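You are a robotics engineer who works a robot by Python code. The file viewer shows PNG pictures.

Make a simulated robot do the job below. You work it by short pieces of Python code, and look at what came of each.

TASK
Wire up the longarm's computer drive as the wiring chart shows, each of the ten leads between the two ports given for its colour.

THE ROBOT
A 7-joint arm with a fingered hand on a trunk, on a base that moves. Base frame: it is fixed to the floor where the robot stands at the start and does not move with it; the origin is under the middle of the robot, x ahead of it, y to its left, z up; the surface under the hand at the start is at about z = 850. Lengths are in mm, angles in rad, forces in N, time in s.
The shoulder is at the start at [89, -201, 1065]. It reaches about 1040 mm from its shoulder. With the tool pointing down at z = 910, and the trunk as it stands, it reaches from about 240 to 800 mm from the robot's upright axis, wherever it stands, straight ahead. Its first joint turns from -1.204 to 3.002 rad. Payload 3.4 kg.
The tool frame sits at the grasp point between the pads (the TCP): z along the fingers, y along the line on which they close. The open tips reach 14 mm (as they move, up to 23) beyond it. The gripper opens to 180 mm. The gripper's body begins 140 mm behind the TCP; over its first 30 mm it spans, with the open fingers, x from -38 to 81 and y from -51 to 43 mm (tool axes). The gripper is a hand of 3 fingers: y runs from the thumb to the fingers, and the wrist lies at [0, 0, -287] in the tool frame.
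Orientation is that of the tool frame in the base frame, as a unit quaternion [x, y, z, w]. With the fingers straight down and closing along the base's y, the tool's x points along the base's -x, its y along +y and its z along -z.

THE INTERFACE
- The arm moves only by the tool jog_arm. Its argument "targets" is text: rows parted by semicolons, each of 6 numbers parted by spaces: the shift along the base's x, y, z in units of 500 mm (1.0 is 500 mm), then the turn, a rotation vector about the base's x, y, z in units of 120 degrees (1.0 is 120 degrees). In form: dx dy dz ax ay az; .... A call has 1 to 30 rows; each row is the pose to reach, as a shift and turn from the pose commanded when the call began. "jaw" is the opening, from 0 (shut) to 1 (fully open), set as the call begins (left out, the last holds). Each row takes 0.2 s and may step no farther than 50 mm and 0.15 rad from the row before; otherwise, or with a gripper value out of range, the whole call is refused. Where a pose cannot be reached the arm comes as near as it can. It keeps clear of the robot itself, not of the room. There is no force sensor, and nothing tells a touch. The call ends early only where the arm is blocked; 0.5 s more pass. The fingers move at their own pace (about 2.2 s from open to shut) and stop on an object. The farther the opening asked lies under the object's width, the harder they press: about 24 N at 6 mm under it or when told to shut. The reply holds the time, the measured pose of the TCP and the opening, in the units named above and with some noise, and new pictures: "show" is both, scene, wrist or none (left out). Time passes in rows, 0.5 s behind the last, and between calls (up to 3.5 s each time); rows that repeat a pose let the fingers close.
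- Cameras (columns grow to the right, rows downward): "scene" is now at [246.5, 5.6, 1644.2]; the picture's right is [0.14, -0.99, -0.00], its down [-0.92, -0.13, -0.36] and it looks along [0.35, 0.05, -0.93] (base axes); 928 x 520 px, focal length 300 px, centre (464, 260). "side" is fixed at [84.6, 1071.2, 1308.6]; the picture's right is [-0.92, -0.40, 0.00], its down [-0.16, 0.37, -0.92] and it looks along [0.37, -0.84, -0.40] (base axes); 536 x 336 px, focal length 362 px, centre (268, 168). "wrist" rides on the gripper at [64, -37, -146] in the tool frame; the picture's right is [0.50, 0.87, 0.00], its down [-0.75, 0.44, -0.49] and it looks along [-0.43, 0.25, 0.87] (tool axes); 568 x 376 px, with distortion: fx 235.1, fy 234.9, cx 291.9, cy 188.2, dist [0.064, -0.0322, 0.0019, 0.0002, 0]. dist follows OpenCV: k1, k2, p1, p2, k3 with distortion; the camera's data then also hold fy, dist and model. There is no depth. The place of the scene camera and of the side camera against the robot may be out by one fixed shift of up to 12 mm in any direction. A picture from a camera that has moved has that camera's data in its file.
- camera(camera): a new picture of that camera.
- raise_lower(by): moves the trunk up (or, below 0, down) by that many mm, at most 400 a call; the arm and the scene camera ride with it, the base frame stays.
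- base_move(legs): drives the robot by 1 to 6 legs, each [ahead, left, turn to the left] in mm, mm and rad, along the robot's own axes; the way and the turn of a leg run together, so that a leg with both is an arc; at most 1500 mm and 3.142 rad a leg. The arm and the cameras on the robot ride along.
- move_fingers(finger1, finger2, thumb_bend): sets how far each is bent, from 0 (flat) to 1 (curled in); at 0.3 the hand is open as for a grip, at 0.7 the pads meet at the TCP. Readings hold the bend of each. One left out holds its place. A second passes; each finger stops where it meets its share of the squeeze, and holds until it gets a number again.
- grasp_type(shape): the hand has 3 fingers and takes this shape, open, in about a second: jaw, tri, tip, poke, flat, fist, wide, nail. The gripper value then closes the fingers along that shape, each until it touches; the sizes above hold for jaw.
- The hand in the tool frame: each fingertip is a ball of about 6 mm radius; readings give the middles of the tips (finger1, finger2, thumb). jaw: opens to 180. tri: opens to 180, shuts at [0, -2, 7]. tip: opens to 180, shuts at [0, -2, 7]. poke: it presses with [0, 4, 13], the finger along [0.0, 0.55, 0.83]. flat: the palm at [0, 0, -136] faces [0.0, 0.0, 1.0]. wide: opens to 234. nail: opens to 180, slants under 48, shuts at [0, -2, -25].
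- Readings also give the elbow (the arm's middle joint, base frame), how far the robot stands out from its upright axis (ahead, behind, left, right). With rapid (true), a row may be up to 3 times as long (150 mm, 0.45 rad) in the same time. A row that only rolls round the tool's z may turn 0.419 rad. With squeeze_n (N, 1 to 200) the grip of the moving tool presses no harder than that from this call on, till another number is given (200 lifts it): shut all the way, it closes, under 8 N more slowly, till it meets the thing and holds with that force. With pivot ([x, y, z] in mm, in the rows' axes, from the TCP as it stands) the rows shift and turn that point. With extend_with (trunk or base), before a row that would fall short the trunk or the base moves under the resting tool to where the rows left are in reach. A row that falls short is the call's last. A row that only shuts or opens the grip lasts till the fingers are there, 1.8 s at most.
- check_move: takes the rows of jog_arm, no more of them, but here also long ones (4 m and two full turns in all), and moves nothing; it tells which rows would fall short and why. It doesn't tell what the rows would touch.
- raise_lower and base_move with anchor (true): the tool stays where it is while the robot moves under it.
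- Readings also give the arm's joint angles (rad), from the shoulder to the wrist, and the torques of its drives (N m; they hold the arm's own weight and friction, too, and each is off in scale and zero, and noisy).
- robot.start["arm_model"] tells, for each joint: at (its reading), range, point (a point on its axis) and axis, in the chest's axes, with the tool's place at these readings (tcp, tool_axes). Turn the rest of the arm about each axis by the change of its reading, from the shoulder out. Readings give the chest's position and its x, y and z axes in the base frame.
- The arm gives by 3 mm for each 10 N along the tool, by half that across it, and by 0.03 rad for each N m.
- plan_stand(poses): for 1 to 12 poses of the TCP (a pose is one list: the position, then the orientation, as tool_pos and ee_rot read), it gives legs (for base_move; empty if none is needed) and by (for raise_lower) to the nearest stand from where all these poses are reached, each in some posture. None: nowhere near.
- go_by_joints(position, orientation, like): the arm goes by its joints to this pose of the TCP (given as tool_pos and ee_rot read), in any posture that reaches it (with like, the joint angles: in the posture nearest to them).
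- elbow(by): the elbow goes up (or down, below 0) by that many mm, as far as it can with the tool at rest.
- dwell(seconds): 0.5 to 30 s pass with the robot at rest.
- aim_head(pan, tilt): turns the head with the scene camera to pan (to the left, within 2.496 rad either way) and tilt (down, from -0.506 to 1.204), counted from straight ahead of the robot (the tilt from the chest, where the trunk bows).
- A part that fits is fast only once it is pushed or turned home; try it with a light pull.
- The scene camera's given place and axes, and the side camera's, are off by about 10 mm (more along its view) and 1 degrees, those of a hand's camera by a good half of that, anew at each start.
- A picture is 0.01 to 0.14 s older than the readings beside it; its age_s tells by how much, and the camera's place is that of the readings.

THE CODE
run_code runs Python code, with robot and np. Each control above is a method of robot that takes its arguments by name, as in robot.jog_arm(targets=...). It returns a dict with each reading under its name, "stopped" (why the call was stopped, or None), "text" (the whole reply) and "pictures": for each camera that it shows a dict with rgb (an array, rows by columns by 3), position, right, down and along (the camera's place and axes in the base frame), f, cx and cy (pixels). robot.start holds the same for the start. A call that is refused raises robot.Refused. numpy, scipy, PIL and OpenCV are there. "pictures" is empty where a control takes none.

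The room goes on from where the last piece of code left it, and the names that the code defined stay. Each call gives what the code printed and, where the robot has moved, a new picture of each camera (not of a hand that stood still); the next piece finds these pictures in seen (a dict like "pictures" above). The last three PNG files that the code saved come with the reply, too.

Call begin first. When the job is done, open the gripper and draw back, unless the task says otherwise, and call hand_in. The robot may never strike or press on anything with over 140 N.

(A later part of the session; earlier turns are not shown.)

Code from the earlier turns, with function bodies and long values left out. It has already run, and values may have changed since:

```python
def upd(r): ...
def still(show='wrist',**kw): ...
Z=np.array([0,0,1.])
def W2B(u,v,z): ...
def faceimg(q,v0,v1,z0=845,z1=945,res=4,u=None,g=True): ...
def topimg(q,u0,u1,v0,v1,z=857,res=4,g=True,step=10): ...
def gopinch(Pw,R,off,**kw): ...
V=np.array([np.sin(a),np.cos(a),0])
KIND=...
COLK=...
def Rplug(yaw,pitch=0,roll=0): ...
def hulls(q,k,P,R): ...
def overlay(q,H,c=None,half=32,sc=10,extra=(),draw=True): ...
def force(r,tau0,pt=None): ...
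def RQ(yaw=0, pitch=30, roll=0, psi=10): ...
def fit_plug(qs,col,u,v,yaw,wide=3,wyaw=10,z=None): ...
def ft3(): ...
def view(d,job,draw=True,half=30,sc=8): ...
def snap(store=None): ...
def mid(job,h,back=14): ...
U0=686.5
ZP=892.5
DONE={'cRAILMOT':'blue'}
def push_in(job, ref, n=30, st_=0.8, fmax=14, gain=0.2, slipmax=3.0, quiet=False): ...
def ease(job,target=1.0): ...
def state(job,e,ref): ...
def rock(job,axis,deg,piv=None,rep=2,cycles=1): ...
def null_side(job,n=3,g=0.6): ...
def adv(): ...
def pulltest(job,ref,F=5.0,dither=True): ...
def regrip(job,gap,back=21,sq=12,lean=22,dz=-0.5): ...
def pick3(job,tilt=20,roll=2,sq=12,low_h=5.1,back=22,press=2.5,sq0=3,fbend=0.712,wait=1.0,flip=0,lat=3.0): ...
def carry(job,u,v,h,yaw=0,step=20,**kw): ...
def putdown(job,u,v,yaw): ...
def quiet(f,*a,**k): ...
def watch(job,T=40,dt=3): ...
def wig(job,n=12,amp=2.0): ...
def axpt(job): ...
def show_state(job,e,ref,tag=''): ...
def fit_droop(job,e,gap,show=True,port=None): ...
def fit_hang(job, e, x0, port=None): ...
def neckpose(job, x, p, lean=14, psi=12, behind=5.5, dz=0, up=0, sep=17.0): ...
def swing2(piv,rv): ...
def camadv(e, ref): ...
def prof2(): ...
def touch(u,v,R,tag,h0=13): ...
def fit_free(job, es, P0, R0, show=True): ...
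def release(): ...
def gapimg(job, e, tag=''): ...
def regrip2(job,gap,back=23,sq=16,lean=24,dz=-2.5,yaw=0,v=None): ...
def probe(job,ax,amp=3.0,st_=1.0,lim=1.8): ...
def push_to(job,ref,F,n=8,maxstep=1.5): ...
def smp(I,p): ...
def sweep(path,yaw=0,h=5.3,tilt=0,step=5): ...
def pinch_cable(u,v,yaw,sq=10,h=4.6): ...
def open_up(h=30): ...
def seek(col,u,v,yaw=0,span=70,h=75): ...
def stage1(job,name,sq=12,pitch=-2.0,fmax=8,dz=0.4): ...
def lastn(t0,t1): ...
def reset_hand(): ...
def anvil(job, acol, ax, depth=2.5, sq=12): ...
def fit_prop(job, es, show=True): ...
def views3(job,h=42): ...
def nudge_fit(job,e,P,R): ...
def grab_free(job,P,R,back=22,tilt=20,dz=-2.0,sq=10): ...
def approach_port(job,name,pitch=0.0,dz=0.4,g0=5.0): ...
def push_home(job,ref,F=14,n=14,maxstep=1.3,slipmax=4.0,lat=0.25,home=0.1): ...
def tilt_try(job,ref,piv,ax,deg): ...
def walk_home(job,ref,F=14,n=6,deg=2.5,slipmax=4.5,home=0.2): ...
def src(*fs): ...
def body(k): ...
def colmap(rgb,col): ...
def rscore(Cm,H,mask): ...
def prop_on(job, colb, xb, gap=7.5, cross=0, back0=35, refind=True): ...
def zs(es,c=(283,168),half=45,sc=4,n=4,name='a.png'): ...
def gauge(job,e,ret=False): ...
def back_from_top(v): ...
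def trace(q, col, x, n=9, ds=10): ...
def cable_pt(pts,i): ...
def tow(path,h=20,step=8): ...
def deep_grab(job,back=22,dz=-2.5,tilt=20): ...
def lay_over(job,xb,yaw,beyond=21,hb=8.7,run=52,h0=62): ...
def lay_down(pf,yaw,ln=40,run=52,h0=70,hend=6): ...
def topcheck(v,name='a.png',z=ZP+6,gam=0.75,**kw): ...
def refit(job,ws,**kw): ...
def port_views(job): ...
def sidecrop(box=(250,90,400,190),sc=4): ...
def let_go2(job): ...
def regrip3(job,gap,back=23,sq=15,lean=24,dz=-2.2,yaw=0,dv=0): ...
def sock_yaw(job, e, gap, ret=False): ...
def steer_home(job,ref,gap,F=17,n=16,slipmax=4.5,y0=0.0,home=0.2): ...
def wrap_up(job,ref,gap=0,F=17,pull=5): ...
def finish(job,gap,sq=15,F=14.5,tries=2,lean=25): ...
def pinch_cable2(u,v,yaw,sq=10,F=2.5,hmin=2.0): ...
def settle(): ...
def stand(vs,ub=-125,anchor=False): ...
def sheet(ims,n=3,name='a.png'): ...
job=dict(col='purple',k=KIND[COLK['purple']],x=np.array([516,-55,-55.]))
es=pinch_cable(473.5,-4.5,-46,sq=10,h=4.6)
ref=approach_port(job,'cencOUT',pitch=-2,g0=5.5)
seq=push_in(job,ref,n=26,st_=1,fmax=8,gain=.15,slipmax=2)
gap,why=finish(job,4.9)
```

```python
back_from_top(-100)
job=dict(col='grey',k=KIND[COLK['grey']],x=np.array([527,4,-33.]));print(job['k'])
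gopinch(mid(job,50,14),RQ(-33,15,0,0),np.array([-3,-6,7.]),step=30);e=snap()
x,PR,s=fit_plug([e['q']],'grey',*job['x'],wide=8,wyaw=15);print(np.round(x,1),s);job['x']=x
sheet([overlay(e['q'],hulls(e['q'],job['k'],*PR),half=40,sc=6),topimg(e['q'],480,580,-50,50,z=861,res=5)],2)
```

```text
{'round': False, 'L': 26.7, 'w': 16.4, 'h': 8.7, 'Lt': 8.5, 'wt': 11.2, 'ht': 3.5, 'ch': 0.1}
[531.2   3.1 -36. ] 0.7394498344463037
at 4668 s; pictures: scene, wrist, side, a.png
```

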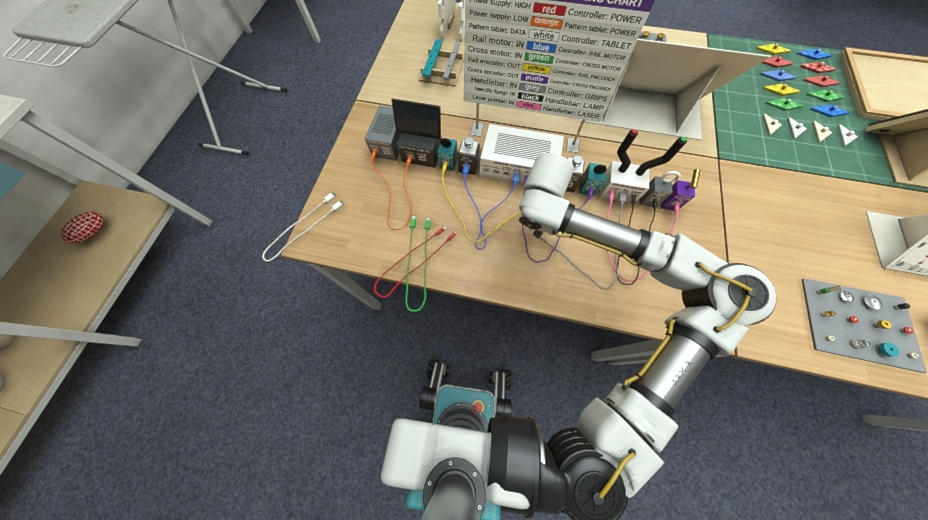

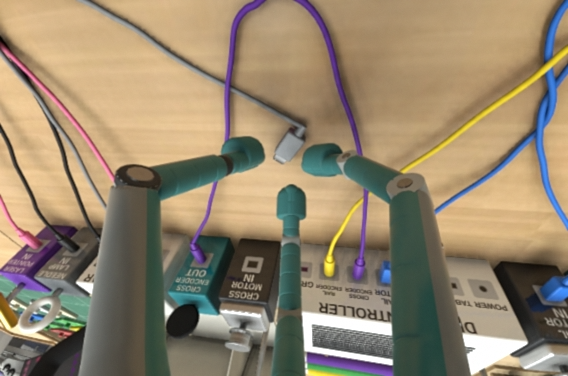

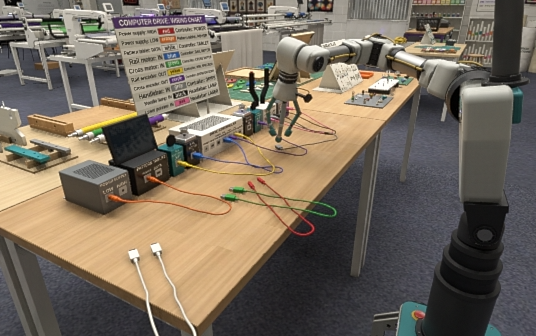

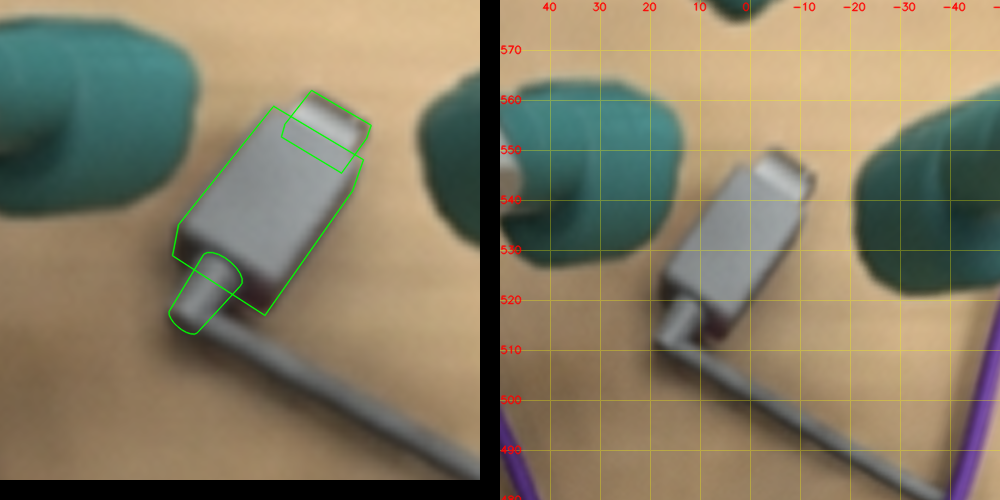

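```python
ds=pick3(job,tilt=20,roll=1,sq=14,back=20,press=2.5,sq0=3,low_h=4.5,fbend=0.708);job['ty']=ft3()[2][1];sheet([view(x,job) for x in (ds[0],ds[1],ds[-2],ds[-1])],4)
```

```text
preset [[6.1, 3.4, 7.7], [-6.2, 3.3, 7.2], [-0.5, -29.4, 7.1]]
fit [531.27   2.75 -35.11] 0.68
fit [531.08   2.9  -35.61] 0.61
fit [530.49   3.51 -36.11] 0.57
shut [[4.1, 2.0, 6.7], [-4.8, 2.3, 8.0], [-0.7, -25.2, 6.6]] 16.4
hand fit: shift [-0.42 -0.03  0.03] yaw,pitch,roll [ 2.02 -0.33 -0.03] score 7.66 0.52
[[-22.8, 13.4, 0.4], [-14.0, 13.4, 2.2], [-19.0, -13.9, 1.6]]
pressed [[4.1, 2.0, 6.7], [-4.8, 2.3, 8.0], [-0.7, -25.2, 6.6]] [-1.21 -0.26  1.72] [-0.38  0.04  1.  ]
squeezed [[3.1, 1.9, 7.1], [-3.7, 2.3, 7.1], [0.4, -24.4, 5.6]] [-0.3  -0.63  1.1 ] [0.3  1.34 0.97]
lifted [[3.9, 1.5, 7.2], [-4.1, 1.5, 8.5], [-0.4, -23.6, 6.9]] [0.47 0.69 0.98]
hand fit: shift [1.08 0.96 0.04] yaw,pitch,roll [-1.8  -0.53  1.02] score 7.86 0.51
in hand [-17.97 -10.15  14.66] [-0.93 -0.01  0.36] tips on plug [[-23.2, 11.4, -0.8], [-15.3, 11.5, 0.8], [-19.1, -13.6, 1.0]]
at 4682 s; pictures: scene, wrist, side, a.png
```

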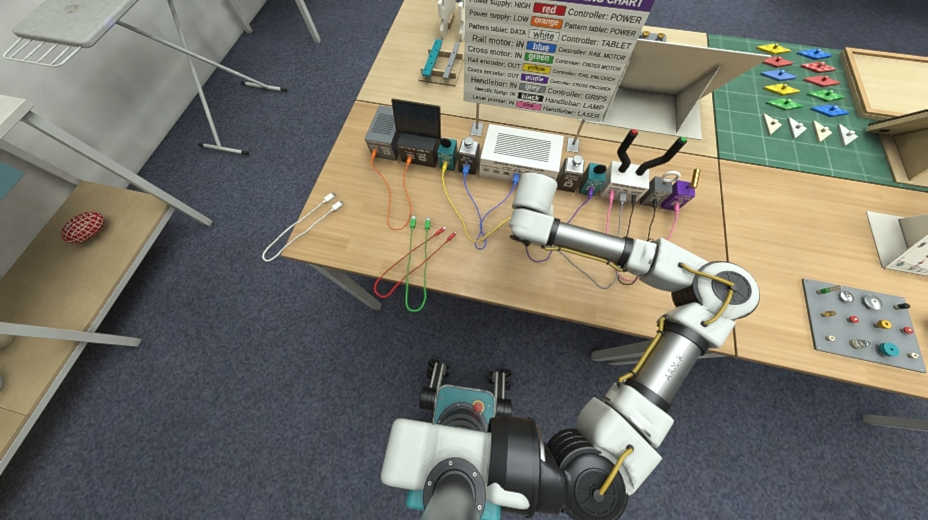

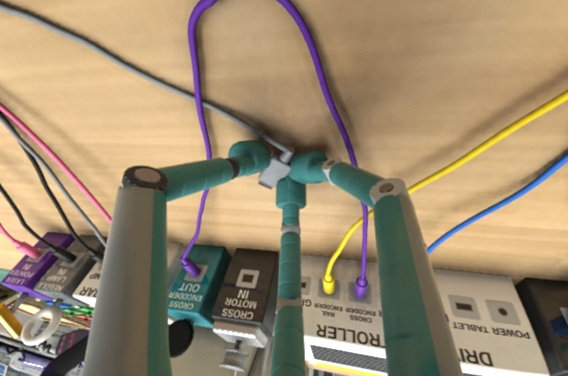

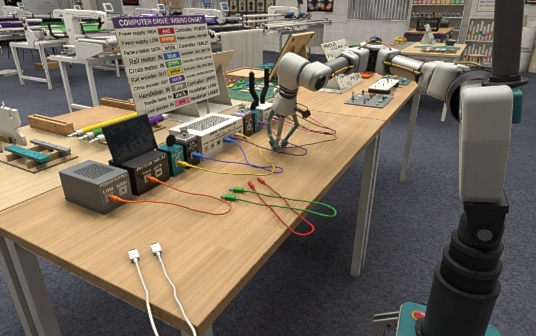

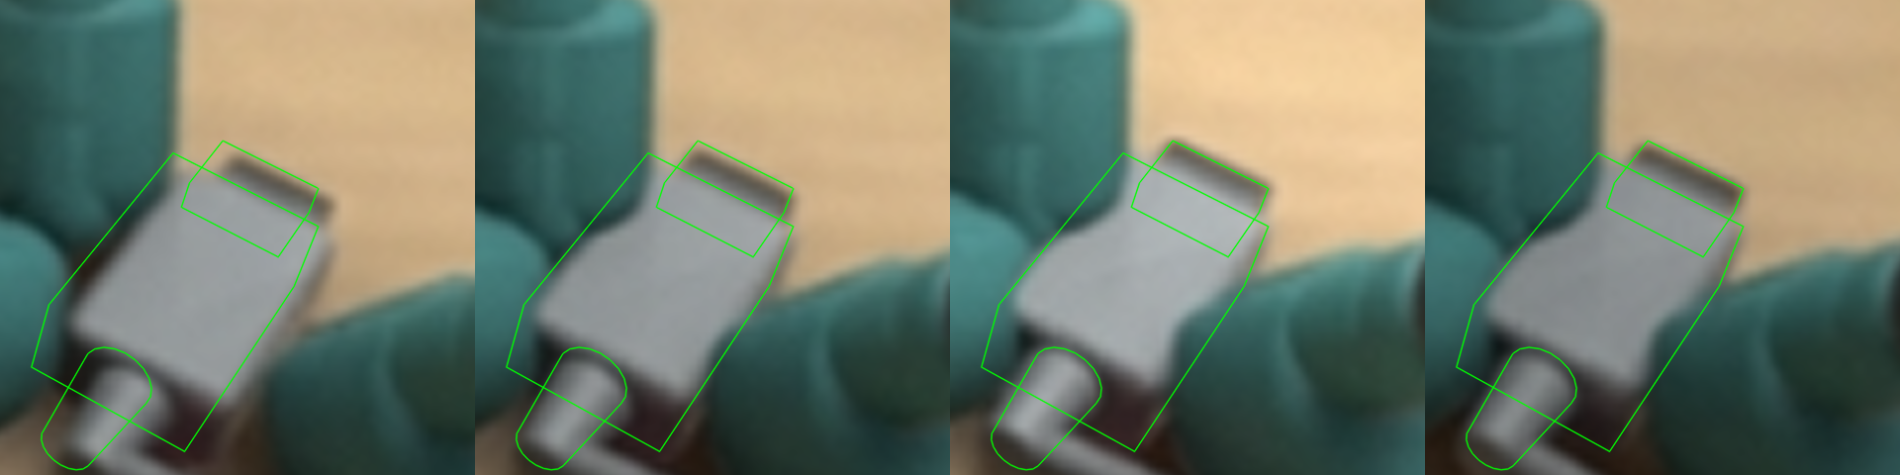

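```python
e=carry(job,575,0,25,yaw=-22,step=8)
e=carry(job,615,8,35,yaw=-8,step=8)
e=carry(job,640,12,39,yaw=0,step=8)
ref=approach_port(job,'GRIPS',pitch=-0.5,dz=0.2,g0=5);print(ft3(),job['port']);sheet([view(ref,job),faceimg(ref['q'],-40,80,860,935,res=6)],2)
```

```text
at [575.   0. 878.] held 0.56 [-0.03  0.02  0.99]
at [615.   8. 888.] held 0.54 [-0.05  0.09  0.99]
at [640.  12. 892.] held 0.57 [-0.03  0.02  0.98]
at [647.  12. 892.] held 0.59 [0.01 0.02 0.97]
18 hole [ 12.58 892.9    0.98]
11 hole [ 12.44 892.53   0.97]
hand fit: shift [-0.2  -0.16 -0.07] yaw,pitch,roll [ 0.38  0.12 -0.3 ] score 6.86 0.45
in hand [-17.89 -10.27  14.63] [-0.94 -0.    0.35] tips on plug [[-23.0, 11.7, -0.7], [-15.1, 11.7, 0.9], [-19.1, -13.4, 1.0]]
[[3.9, 1.5, 7.2], [-4.1, 1.5, 8.5], [-0.4, -23.6, 6.9]] (np.float64(12.51185646524032), np.float64(892.7136664693553))
at 4692 s; pictures: scene, wrist, side, a.png
```

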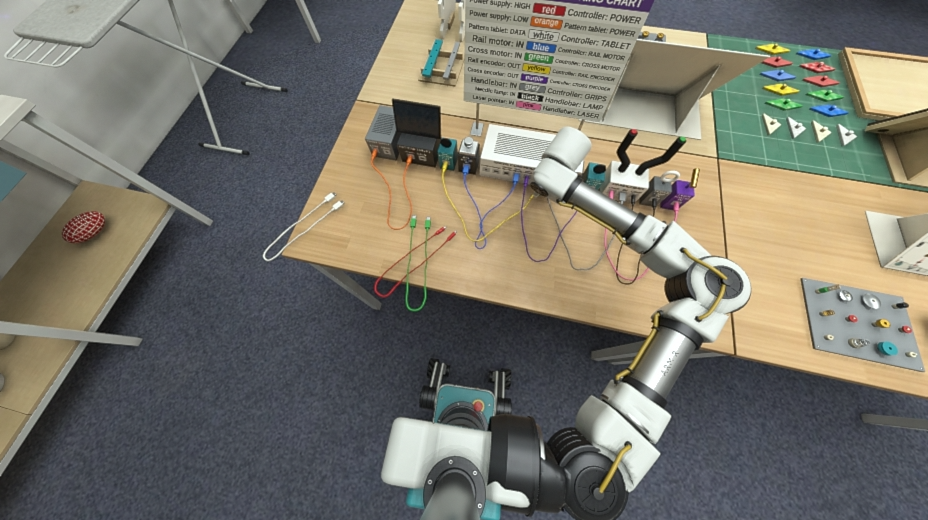

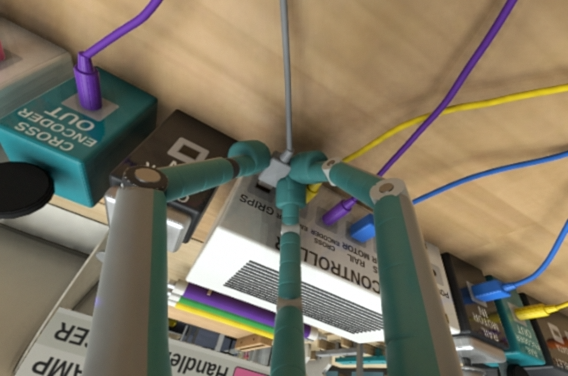

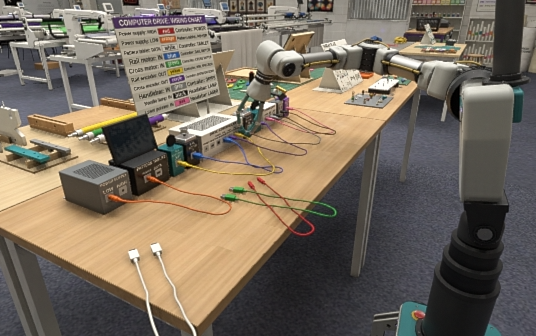

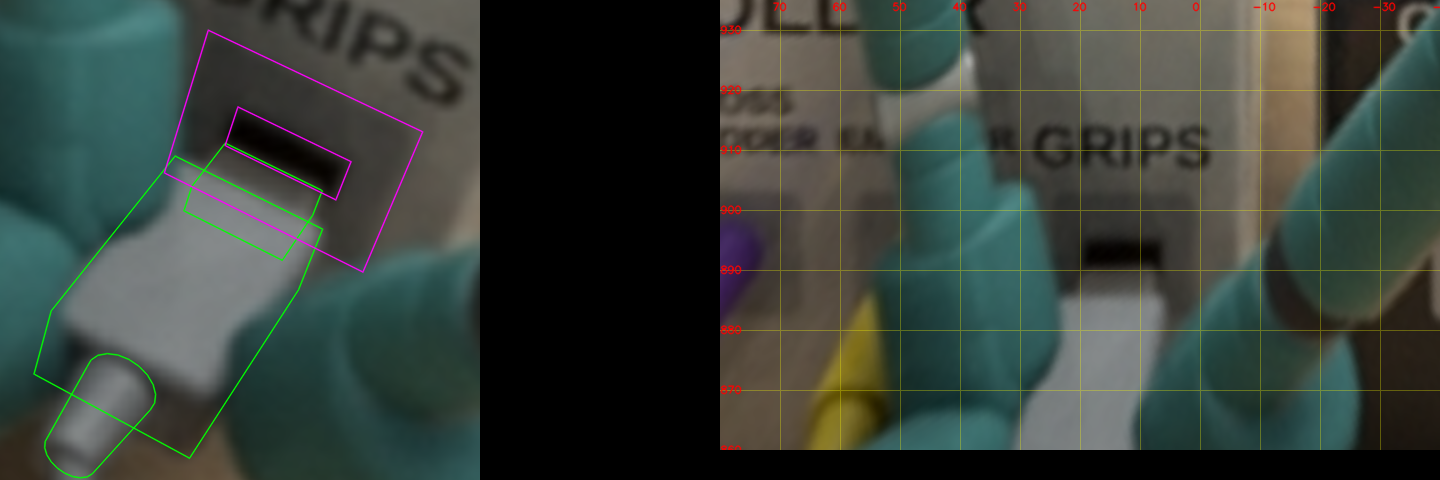

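```python
seq=push_in(job,ref,n=22,st_=.9,fmax=8,gain=.15,slipmax=2);g=gauge(job,seq[-1]);y,im=sock_yaw(job,seq[-1],np.clip(g,0,8.5),True);print(g,y);sheet([view(x,job) for x in (seq[len(seq)//2],seq[-1])]+[im,gauge(job,seq[-1],True)[1]],4)
```

```text
cmd -4.1 depth -4.0 slip 0.0 (1.00) F [ 0.3 -0.  -0.2] v,z [-0.   0.1]
cmd -3.2 depth -3.1 slip 0.0 (1.00) F [ 0.2 -0.1 -0.4] v,z [-0.   0.1]
cmd -2.3 depth -2.1 slip 0.1 (1.00) F [ 0.7 -0.1 -0.7] v,z [-0.   0.1]
cmd -1.4 depth -1.4 slip 0.1 (1.00) F [ 0.1 -0.1 -0.1] v,z [-0.   0.1]
cmd -0.5 depth -0.6 slip 0.2 (0.97) F [ 0.2 -0.1 -0.8] v,z [-0.   0.1]
cmd 0.4 depth -0.3 slip 0.2 (0.97) F [-1.3 -0.  -0.1] v,z [-0.  0.]
cmd 1.3 depth 0.4 slip 0.4 (0.95) F [-1.5 -0.1 -0.6] v,z [-0.  0.]
cmd 2.2 depth 1.2 slip 0.4 (0.95) F [-1.8 -0.1 -0.4] v,z [-0.  0.]
cmd 3.1 depth 1.2 slip 0.7 (0.94) F [-3.5  0.1  0.2] v,z [-0.  0.]
cmd 4.0 depth 1.7 slip 0.9 (0.93) F [-4.4 -0.2 -0.1] v,z [-0.  0.]
cmd 4.9 depth 2.5 slip 0.9 (0.93) F [-4.4 -0.2  0. ] v,z [-0.  0.]
cmd 5.8 depth 2.7 slip 1.1 (0.93) F [-5.8  0.   0. ] v,z [-0.  0.]
cmd 6.7 depth 2.3 slip 1.4 (0.92) F [-8.9 -0.1  0.5] v,z [-0.  0.]
end: force peak 8.9 depth 2.3
5.0 -0.6222486256222916
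at 4702 s; pictures: scene, wrist, side, a.png
```

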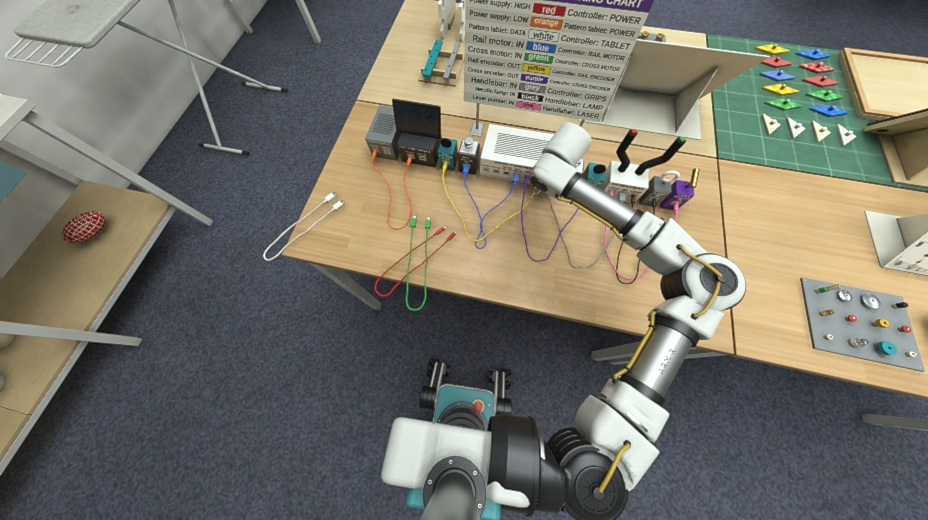

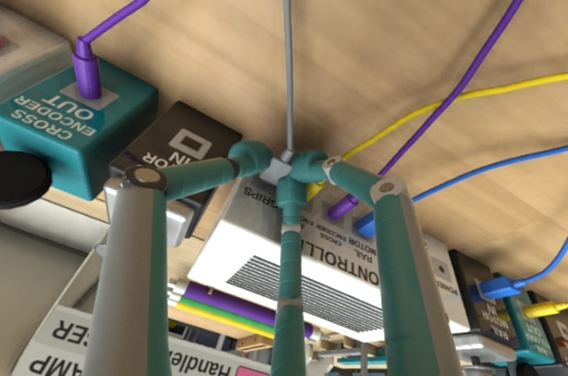

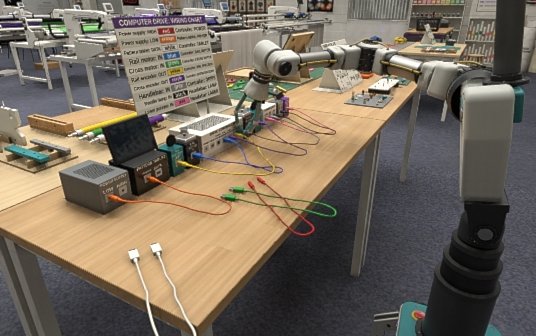

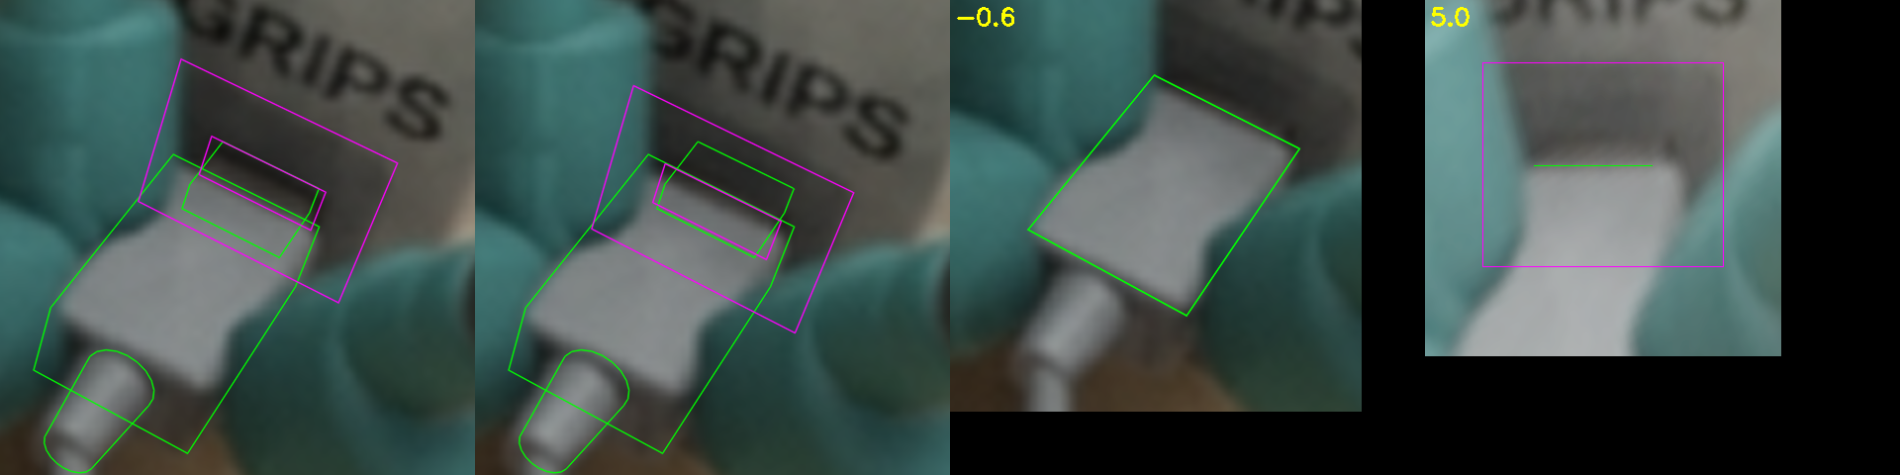

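```python
ease(job,2);still('none',jaw=0,squeeze_n=18);upd(robot.dwell(seconds=0.5));job['ty']=ft3()[2][1];print(ft3())
seq,why,g=steer_home(job,ref,5.0,F=16);sheet([sock_yaw(job,x,np.clip(gauge(job,x),0,5),True)[1] for x in seq[-2:]]+[gauge(job,seq[-1],True)[1]],3)
```

```text
[[3.9, 1.5, 7.2], [-3.2, 1.6, 6.7], [0.1, -24.1, 6.3]]
 F [-2.5  0.2  0.5] slip 0.8 depth 2.4 gauge 5.5 yaw 0.2 [-0.6, -23.8, 5.8]
 F [-4.8 -0.4  0.3] slip 1.0 depth 2.5 gauge 5.6 yaw 0.9 [-0.6, -23.8, 5.8]
 F [-7.4 -0.9  0.2] slip 1.2 depth 2.7 gauge 5.1 yaw -0.3 [-0.6, -23.8, 5.8]
 F [-9.3 -0.5  1. ] slip 1.4 depth 3.1 gauge 5.1 yaw 0.7 [-0.6, -23.8, 5.8]
 F [-12.5  -0.4   1.2] slip 1.6 depth 2.9 gauge 5.2 yaw -0.3 [-0.6, -23.8, 5.8]
 F [-13.7  -1.    1.5] slip 1.9 depth 3.5 gauge 4.8 yaw -0.2 [-0.6, -23.8, 5.8]
 F [-14.9  -0.9   0.6] slip 2.1 depth 3.9 gauge 4.5 yaw -0.2 [-0.6, -23.8, 5.8]
 F [-16.2  -1.    1.6] slip 2.2 depth 3.8 gauge 4.2 yaw 0.3 [-0.6, -23.8, 5.8]
end: force
at 4711 s; pictures: scene, wrist, side, a.png
```

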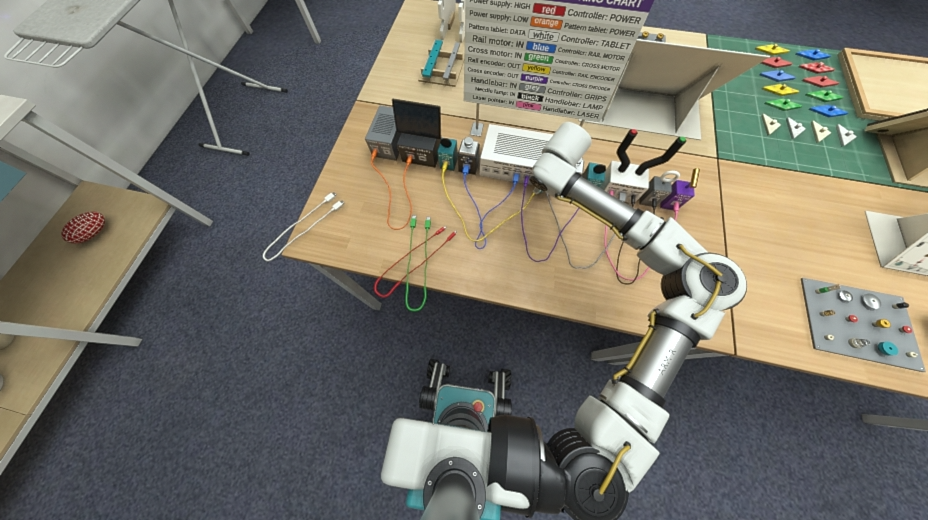

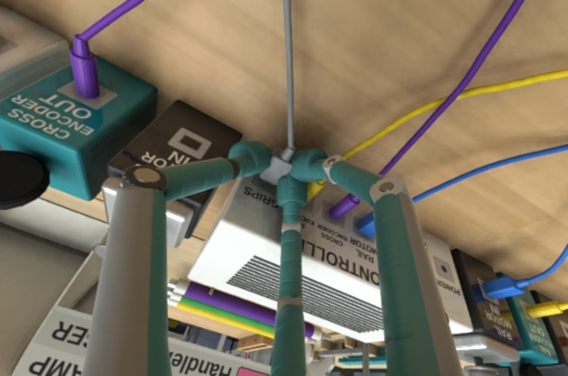

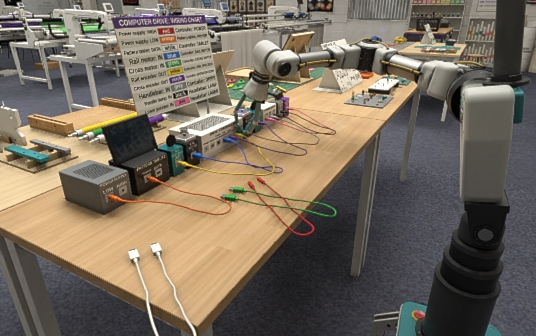

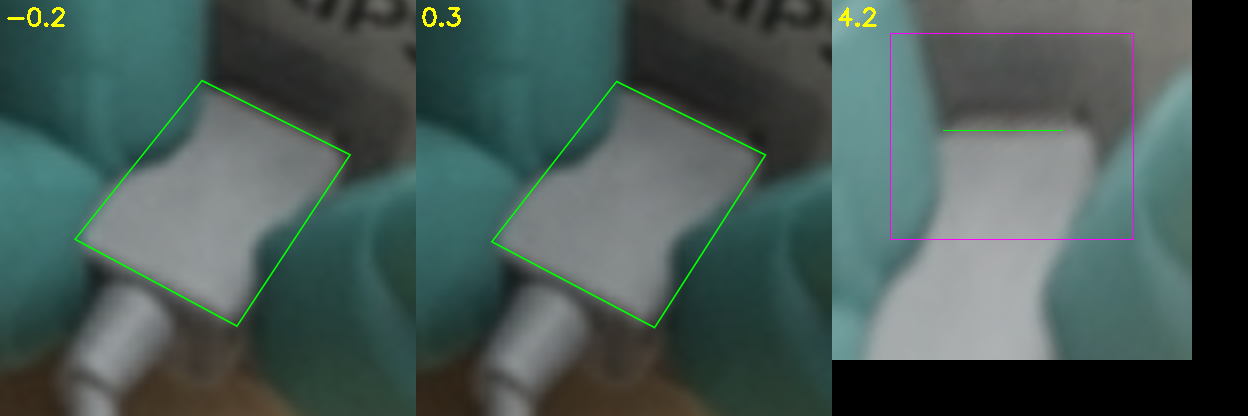

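```python
piv=W2B(U0,job['port'][0],ZP-0.3)
e=rock(job,V,1.5,piv);f,sl,dp=state(job,e,ref);print(np.round(f,1),sl,dp,gauge(job,e),ft3())
seq,why,g=steer_home(job,ref,4.2,F=20,n=8);e=snap();sheet([sock_yaw(job,e,np.clip(gauge(job,e),0,5),True)[1],gauge(job,e,True)[1]],3)
```

```text
[-15.1  -1.3   0.8] 2.459213732910155 3.9291090120447993 4.1 [[5.4, 1.5, 6.5], [-1.1, 1.2, 7.2], [-0.6, -24.0, 6.3]]
 F [-18.2  -1.2   2. ] slip 2.7 depth 3.8 gauge 4.0 yaw 0.3 [-0.6, -24.0, 6.3]
 F [-18.8  -1.3   2. ] slip 2.9 depth 4.3 gauge 4.0 yaw 0.6 [-0.6, -24.0, 6.3]
 F [-19.2  -1.6   2.2] slip 4.1 depth 3.4 gauge 3.8 yaw 0.1 [-0.6, -24.0, 6.3]
 F [-18.4  -1.6   1.8] slip 4.1 depth 4.0 gauge 3.8 yaw 2.0 [-0.6, -24.0, 6.3]
 F [-18.4  -1.6   1.8] slip 4.2 depth 4.1 gauge 3.7 yaw 1.7 [-0.6, -24.0, 6.3]
end: clearance
at 4718 s; pictures: scene, wrist, side, a.png
```

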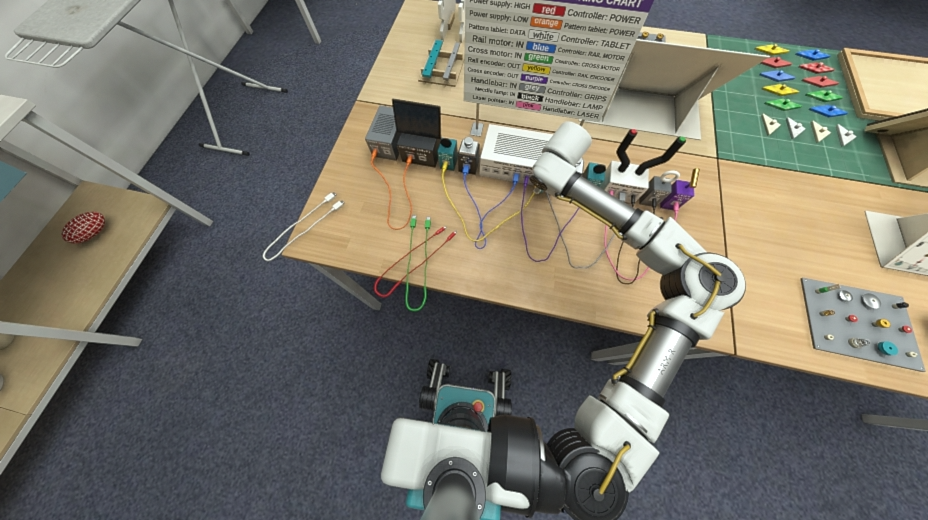

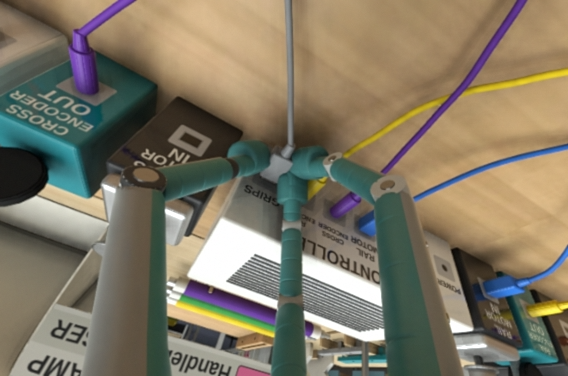

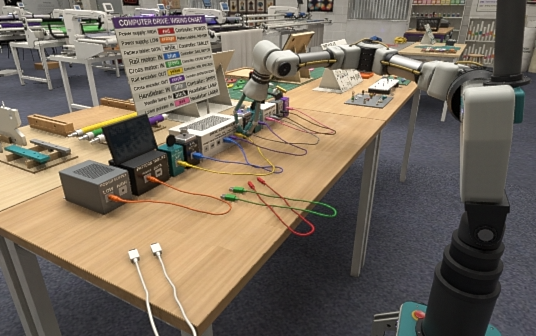

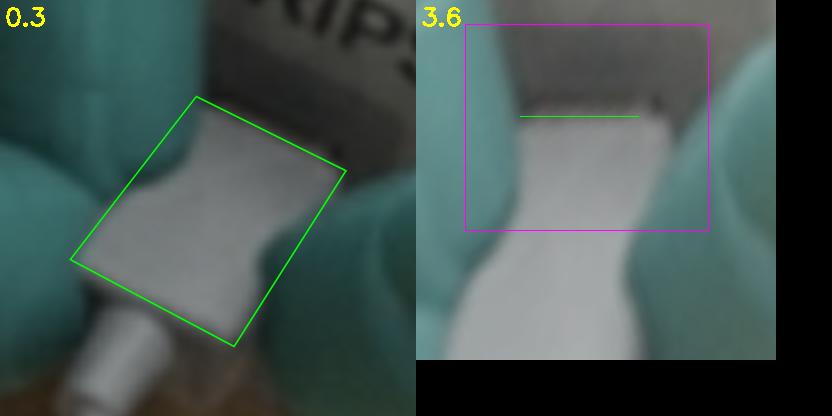

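```python
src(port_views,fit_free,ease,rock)
let_go2(job);es=port_views(job);P,R=fit_free(job,es,W2B(U0-3.7,job['port'][0],ZP),Rplug(0))
```

```text
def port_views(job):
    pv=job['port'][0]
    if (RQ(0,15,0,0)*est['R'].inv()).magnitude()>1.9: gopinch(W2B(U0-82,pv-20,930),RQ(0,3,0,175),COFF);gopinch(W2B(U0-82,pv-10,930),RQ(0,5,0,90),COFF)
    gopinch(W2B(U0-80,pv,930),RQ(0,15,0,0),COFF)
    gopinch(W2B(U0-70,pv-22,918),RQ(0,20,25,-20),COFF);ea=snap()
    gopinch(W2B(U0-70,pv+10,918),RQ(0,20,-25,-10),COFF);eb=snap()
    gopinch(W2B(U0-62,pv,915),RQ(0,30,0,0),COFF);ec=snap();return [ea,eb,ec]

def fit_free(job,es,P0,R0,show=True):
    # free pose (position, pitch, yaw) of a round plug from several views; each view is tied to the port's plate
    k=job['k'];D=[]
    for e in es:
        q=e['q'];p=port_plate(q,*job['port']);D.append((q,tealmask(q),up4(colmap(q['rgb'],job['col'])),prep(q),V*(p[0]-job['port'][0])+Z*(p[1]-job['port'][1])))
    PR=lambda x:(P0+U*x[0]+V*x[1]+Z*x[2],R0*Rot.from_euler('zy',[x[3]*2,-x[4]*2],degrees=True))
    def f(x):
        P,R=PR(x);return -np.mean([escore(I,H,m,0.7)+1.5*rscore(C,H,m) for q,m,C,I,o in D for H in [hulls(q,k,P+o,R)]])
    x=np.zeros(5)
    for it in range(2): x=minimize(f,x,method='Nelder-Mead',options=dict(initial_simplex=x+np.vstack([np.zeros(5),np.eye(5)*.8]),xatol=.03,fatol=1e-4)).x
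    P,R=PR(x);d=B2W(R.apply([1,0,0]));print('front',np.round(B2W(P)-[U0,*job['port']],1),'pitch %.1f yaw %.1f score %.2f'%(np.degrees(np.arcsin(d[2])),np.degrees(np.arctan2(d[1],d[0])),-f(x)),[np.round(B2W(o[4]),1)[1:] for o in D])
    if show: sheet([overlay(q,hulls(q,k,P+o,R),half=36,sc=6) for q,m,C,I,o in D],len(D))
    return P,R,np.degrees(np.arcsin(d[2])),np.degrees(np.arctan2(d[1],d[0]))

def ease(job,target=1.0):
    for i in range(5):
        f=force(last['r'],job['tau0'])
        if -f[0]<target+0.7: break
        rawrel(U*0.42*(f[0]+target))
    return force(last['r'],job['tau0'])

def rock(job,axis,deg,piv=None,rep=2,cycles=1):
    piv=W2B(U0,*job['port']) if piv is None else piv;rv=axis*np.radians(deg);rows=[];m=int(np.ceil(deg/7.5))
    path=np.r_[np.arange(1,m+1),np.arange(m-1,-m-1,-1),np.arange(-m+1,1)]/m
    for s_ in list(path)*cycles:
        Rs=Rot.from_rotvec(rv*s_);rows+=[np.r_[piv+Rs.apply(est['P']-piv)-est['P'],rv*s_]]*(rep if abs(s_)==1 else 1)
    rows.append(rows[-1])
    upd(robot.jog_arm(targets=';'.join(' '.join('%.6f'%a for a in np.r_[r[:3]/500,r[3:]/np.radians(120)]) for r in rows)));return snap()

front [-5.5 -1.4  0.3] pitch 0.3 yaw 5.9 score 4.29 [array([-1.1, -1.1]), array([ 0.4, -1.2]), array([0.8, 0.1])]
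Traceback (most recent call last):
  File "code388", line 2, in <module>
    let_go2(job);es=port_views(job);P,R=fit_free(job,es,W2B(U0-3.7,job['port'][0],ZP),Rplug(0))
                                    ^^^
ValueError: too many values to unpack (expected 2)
at 4735 s; pictures: scene, wrist, side, a.png
```

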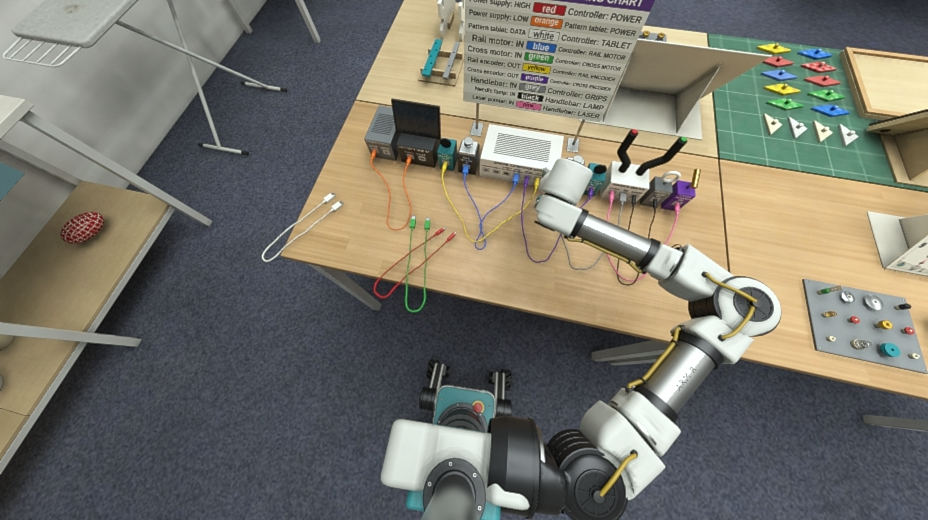

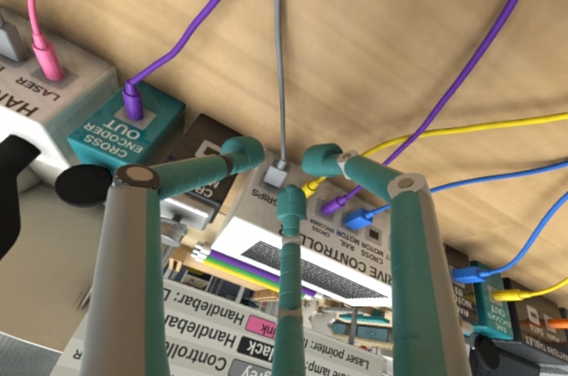

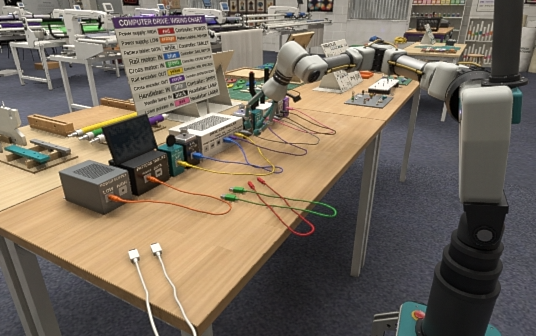

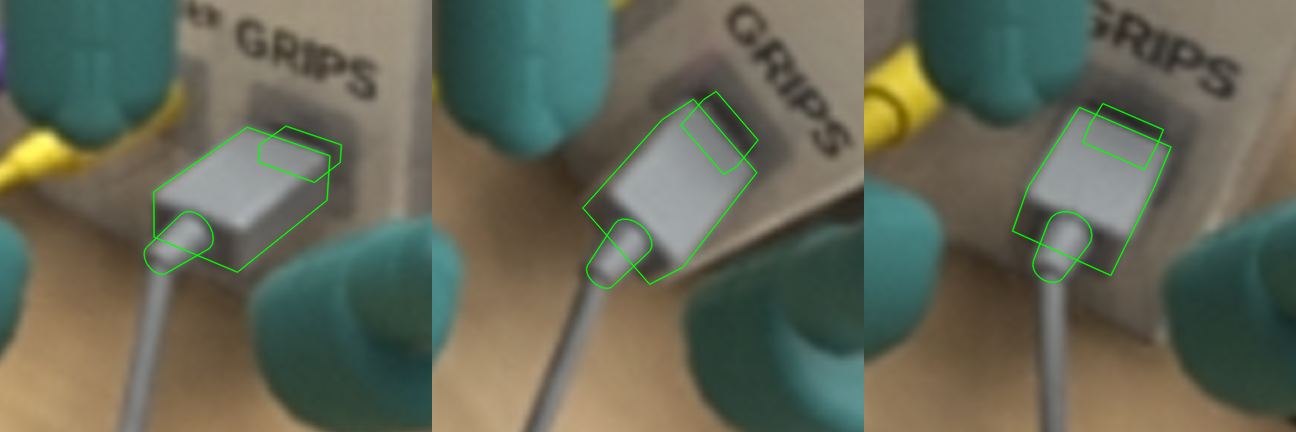

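```python
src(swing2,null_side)
g=regrip3(job,5.4,back=21.5,sq=18,lean=24,dz=-0.4,yaw=5.0);print(null_side(job))
piv=W2B(U0+1,job['port'][0],ZP-0.3);e=snap();y=sock_yaw(job,e,5.4);print('yaw',y)
swing2(piv,Z*np.radians(-5.0));e=snap();print('yaw',sock_yaw(job,e,5.4),np.round(force(e['r'],job['tau0']),1));ref=snap();job['ref']=ref
sheet([sock_yaw(job,x,5.4,True)[1] for x in (g[1],g[2],ref)]+[gauge(job,ref,True)[1]],4)
```

```text
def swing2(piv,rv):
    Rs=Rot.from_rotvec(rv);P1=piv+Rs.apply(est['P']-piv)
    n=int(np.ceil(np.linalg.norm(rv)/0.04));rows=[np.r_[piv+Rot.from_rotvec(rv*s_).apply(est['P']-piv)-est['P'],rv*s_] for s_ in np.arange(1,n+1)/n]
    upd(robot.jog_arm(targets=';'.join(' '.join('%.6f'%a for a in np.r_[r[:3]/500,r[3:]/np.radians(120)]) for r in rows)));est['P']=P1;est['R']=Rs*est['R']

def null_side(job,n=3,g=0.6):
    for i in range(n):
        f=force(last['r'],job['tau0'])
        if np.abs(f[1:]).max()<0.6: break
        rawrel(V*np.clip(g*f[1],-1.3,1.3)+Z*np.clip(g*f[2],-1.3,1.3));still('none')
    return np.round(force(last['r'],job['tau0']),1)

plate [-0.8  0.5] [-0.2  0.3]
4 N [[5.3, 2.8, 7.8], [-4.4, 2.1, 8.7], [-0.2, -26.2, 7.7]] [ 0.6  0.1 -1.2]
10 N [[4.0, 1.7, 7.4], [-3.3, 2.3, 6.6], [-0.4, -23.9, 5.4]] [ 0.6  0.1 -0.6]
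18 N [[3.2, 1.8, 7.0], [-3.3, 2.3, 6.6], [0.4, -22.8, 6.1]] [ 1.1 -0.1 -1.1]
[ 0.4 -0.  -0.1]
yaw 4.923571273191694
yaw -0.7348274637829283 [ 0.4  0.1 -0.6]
at 4748 s; pictures: scene, wrist, side, a.png
```

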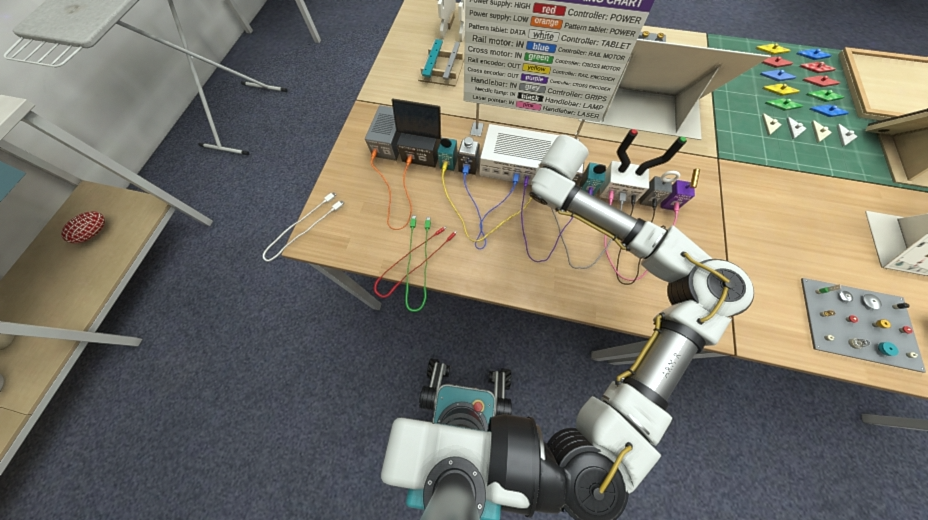

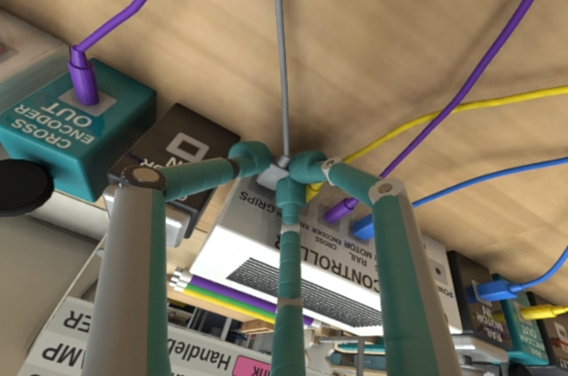

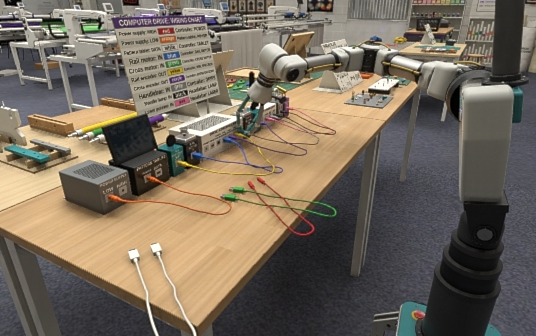

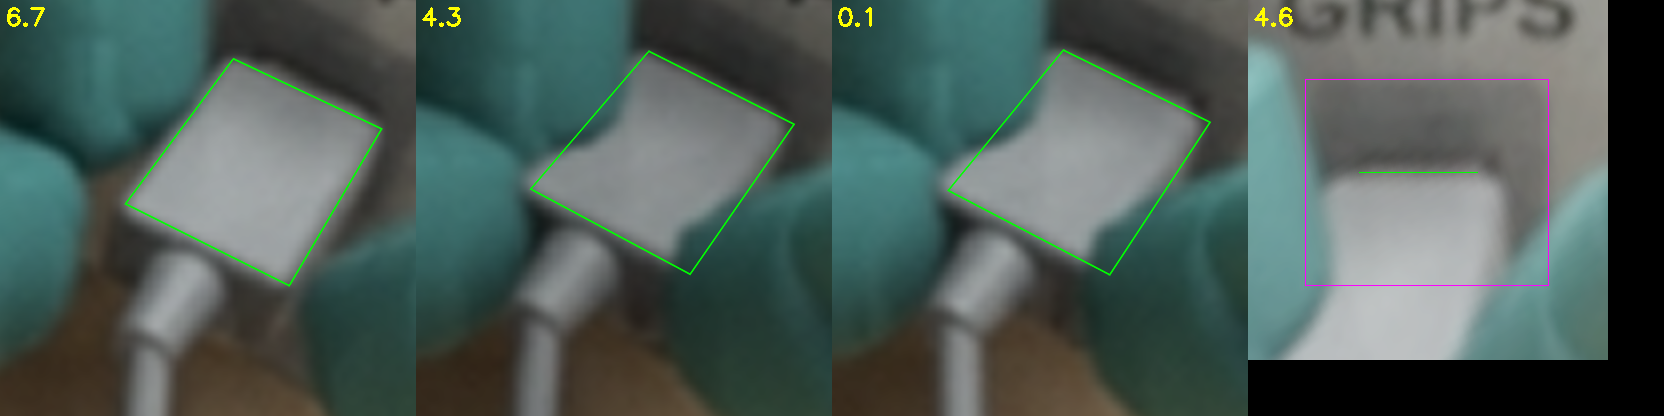

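```python
seq,why,g=steer_home(job,ref,4.8,F=18,n=18);e=snap();sheet([sock_yaw(job,e,np.clip(gauge(job,e),0,5),True)[1],gauge(job,e,True)[1]],3)
```

```text
F [ 0.5  0.1 -0.8] slip 0.0 depth 4.4 gauge 4.6 yaw 0.2 [0.4, -22.8, 6.1]
 F [-3.7 -0.5  0. ] slip 0.3 depth 3.9 gauge 4.4 yaw -0.9 [0.4, -22.8, 6.1]
 F [-7.4 -0.2  0.2] slip 0.7 depth 3.4 gauge 4.8 yaw -0.1 [0.4, -22.8, 6.1]
 F [-9.  -0.2  0.8] slip 0.9 depth 3.9 gauge 4.7 yaw 0.1 [0.4, -22.8, 6.1]
 F [-11.9  -0.5   0.8] slip 1.1 depth 3.9 gauge 4.2 yaw -0.1 [0.4, -22.8, 6.1]
 F [-13.7  -0.9   0.7] slip 1.5 depth 4.1 gauge 4.0 yaw 0.2 [0.3, -23.8, 5.2]
 F [-14.5  -1.1   0.9] slip 1.7 depth 4.8 gauge 3.7 yaw 1.4 [0.3, -23.8, 5.2]
 F [-15.7  -1.3   1.2] slip 2.4 depth 5.0 gauge 3.5 yaw 1.1 [0.3, -23.8, 5.2]
 F [-16.3  -1.4   1.2] slip 2.9 depth 5.2 gauge 3.6 yaw 0.5 [0.3, -23.8, 5.2]
 F [-16.8  -1.5   1.3] slip 3.6 depth 5.2 gauge 3.6 yaw 0.4 [0.3, -23.8, 5.2]
 F [-17.1  -1.5   1.1] slip 4.0 depth 5.2 gauge 3.4 yaw 0.8 [0.3, -23.8, 5.2]
 F [-17.2  -1.4   1.2] slip 4.1 depth 5.4 gauge 3.5 yaw 0.2 [0.3, -23.8, 5.2]
 F [-17.4  -1.5   1.3] slip 4.4 depth 5.4 gauge 3.3 yaw -0.2 [0.3, -23.8, 5.2]
end: force
at 4758 s; pictures: scene, wrist, side, a.png
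```

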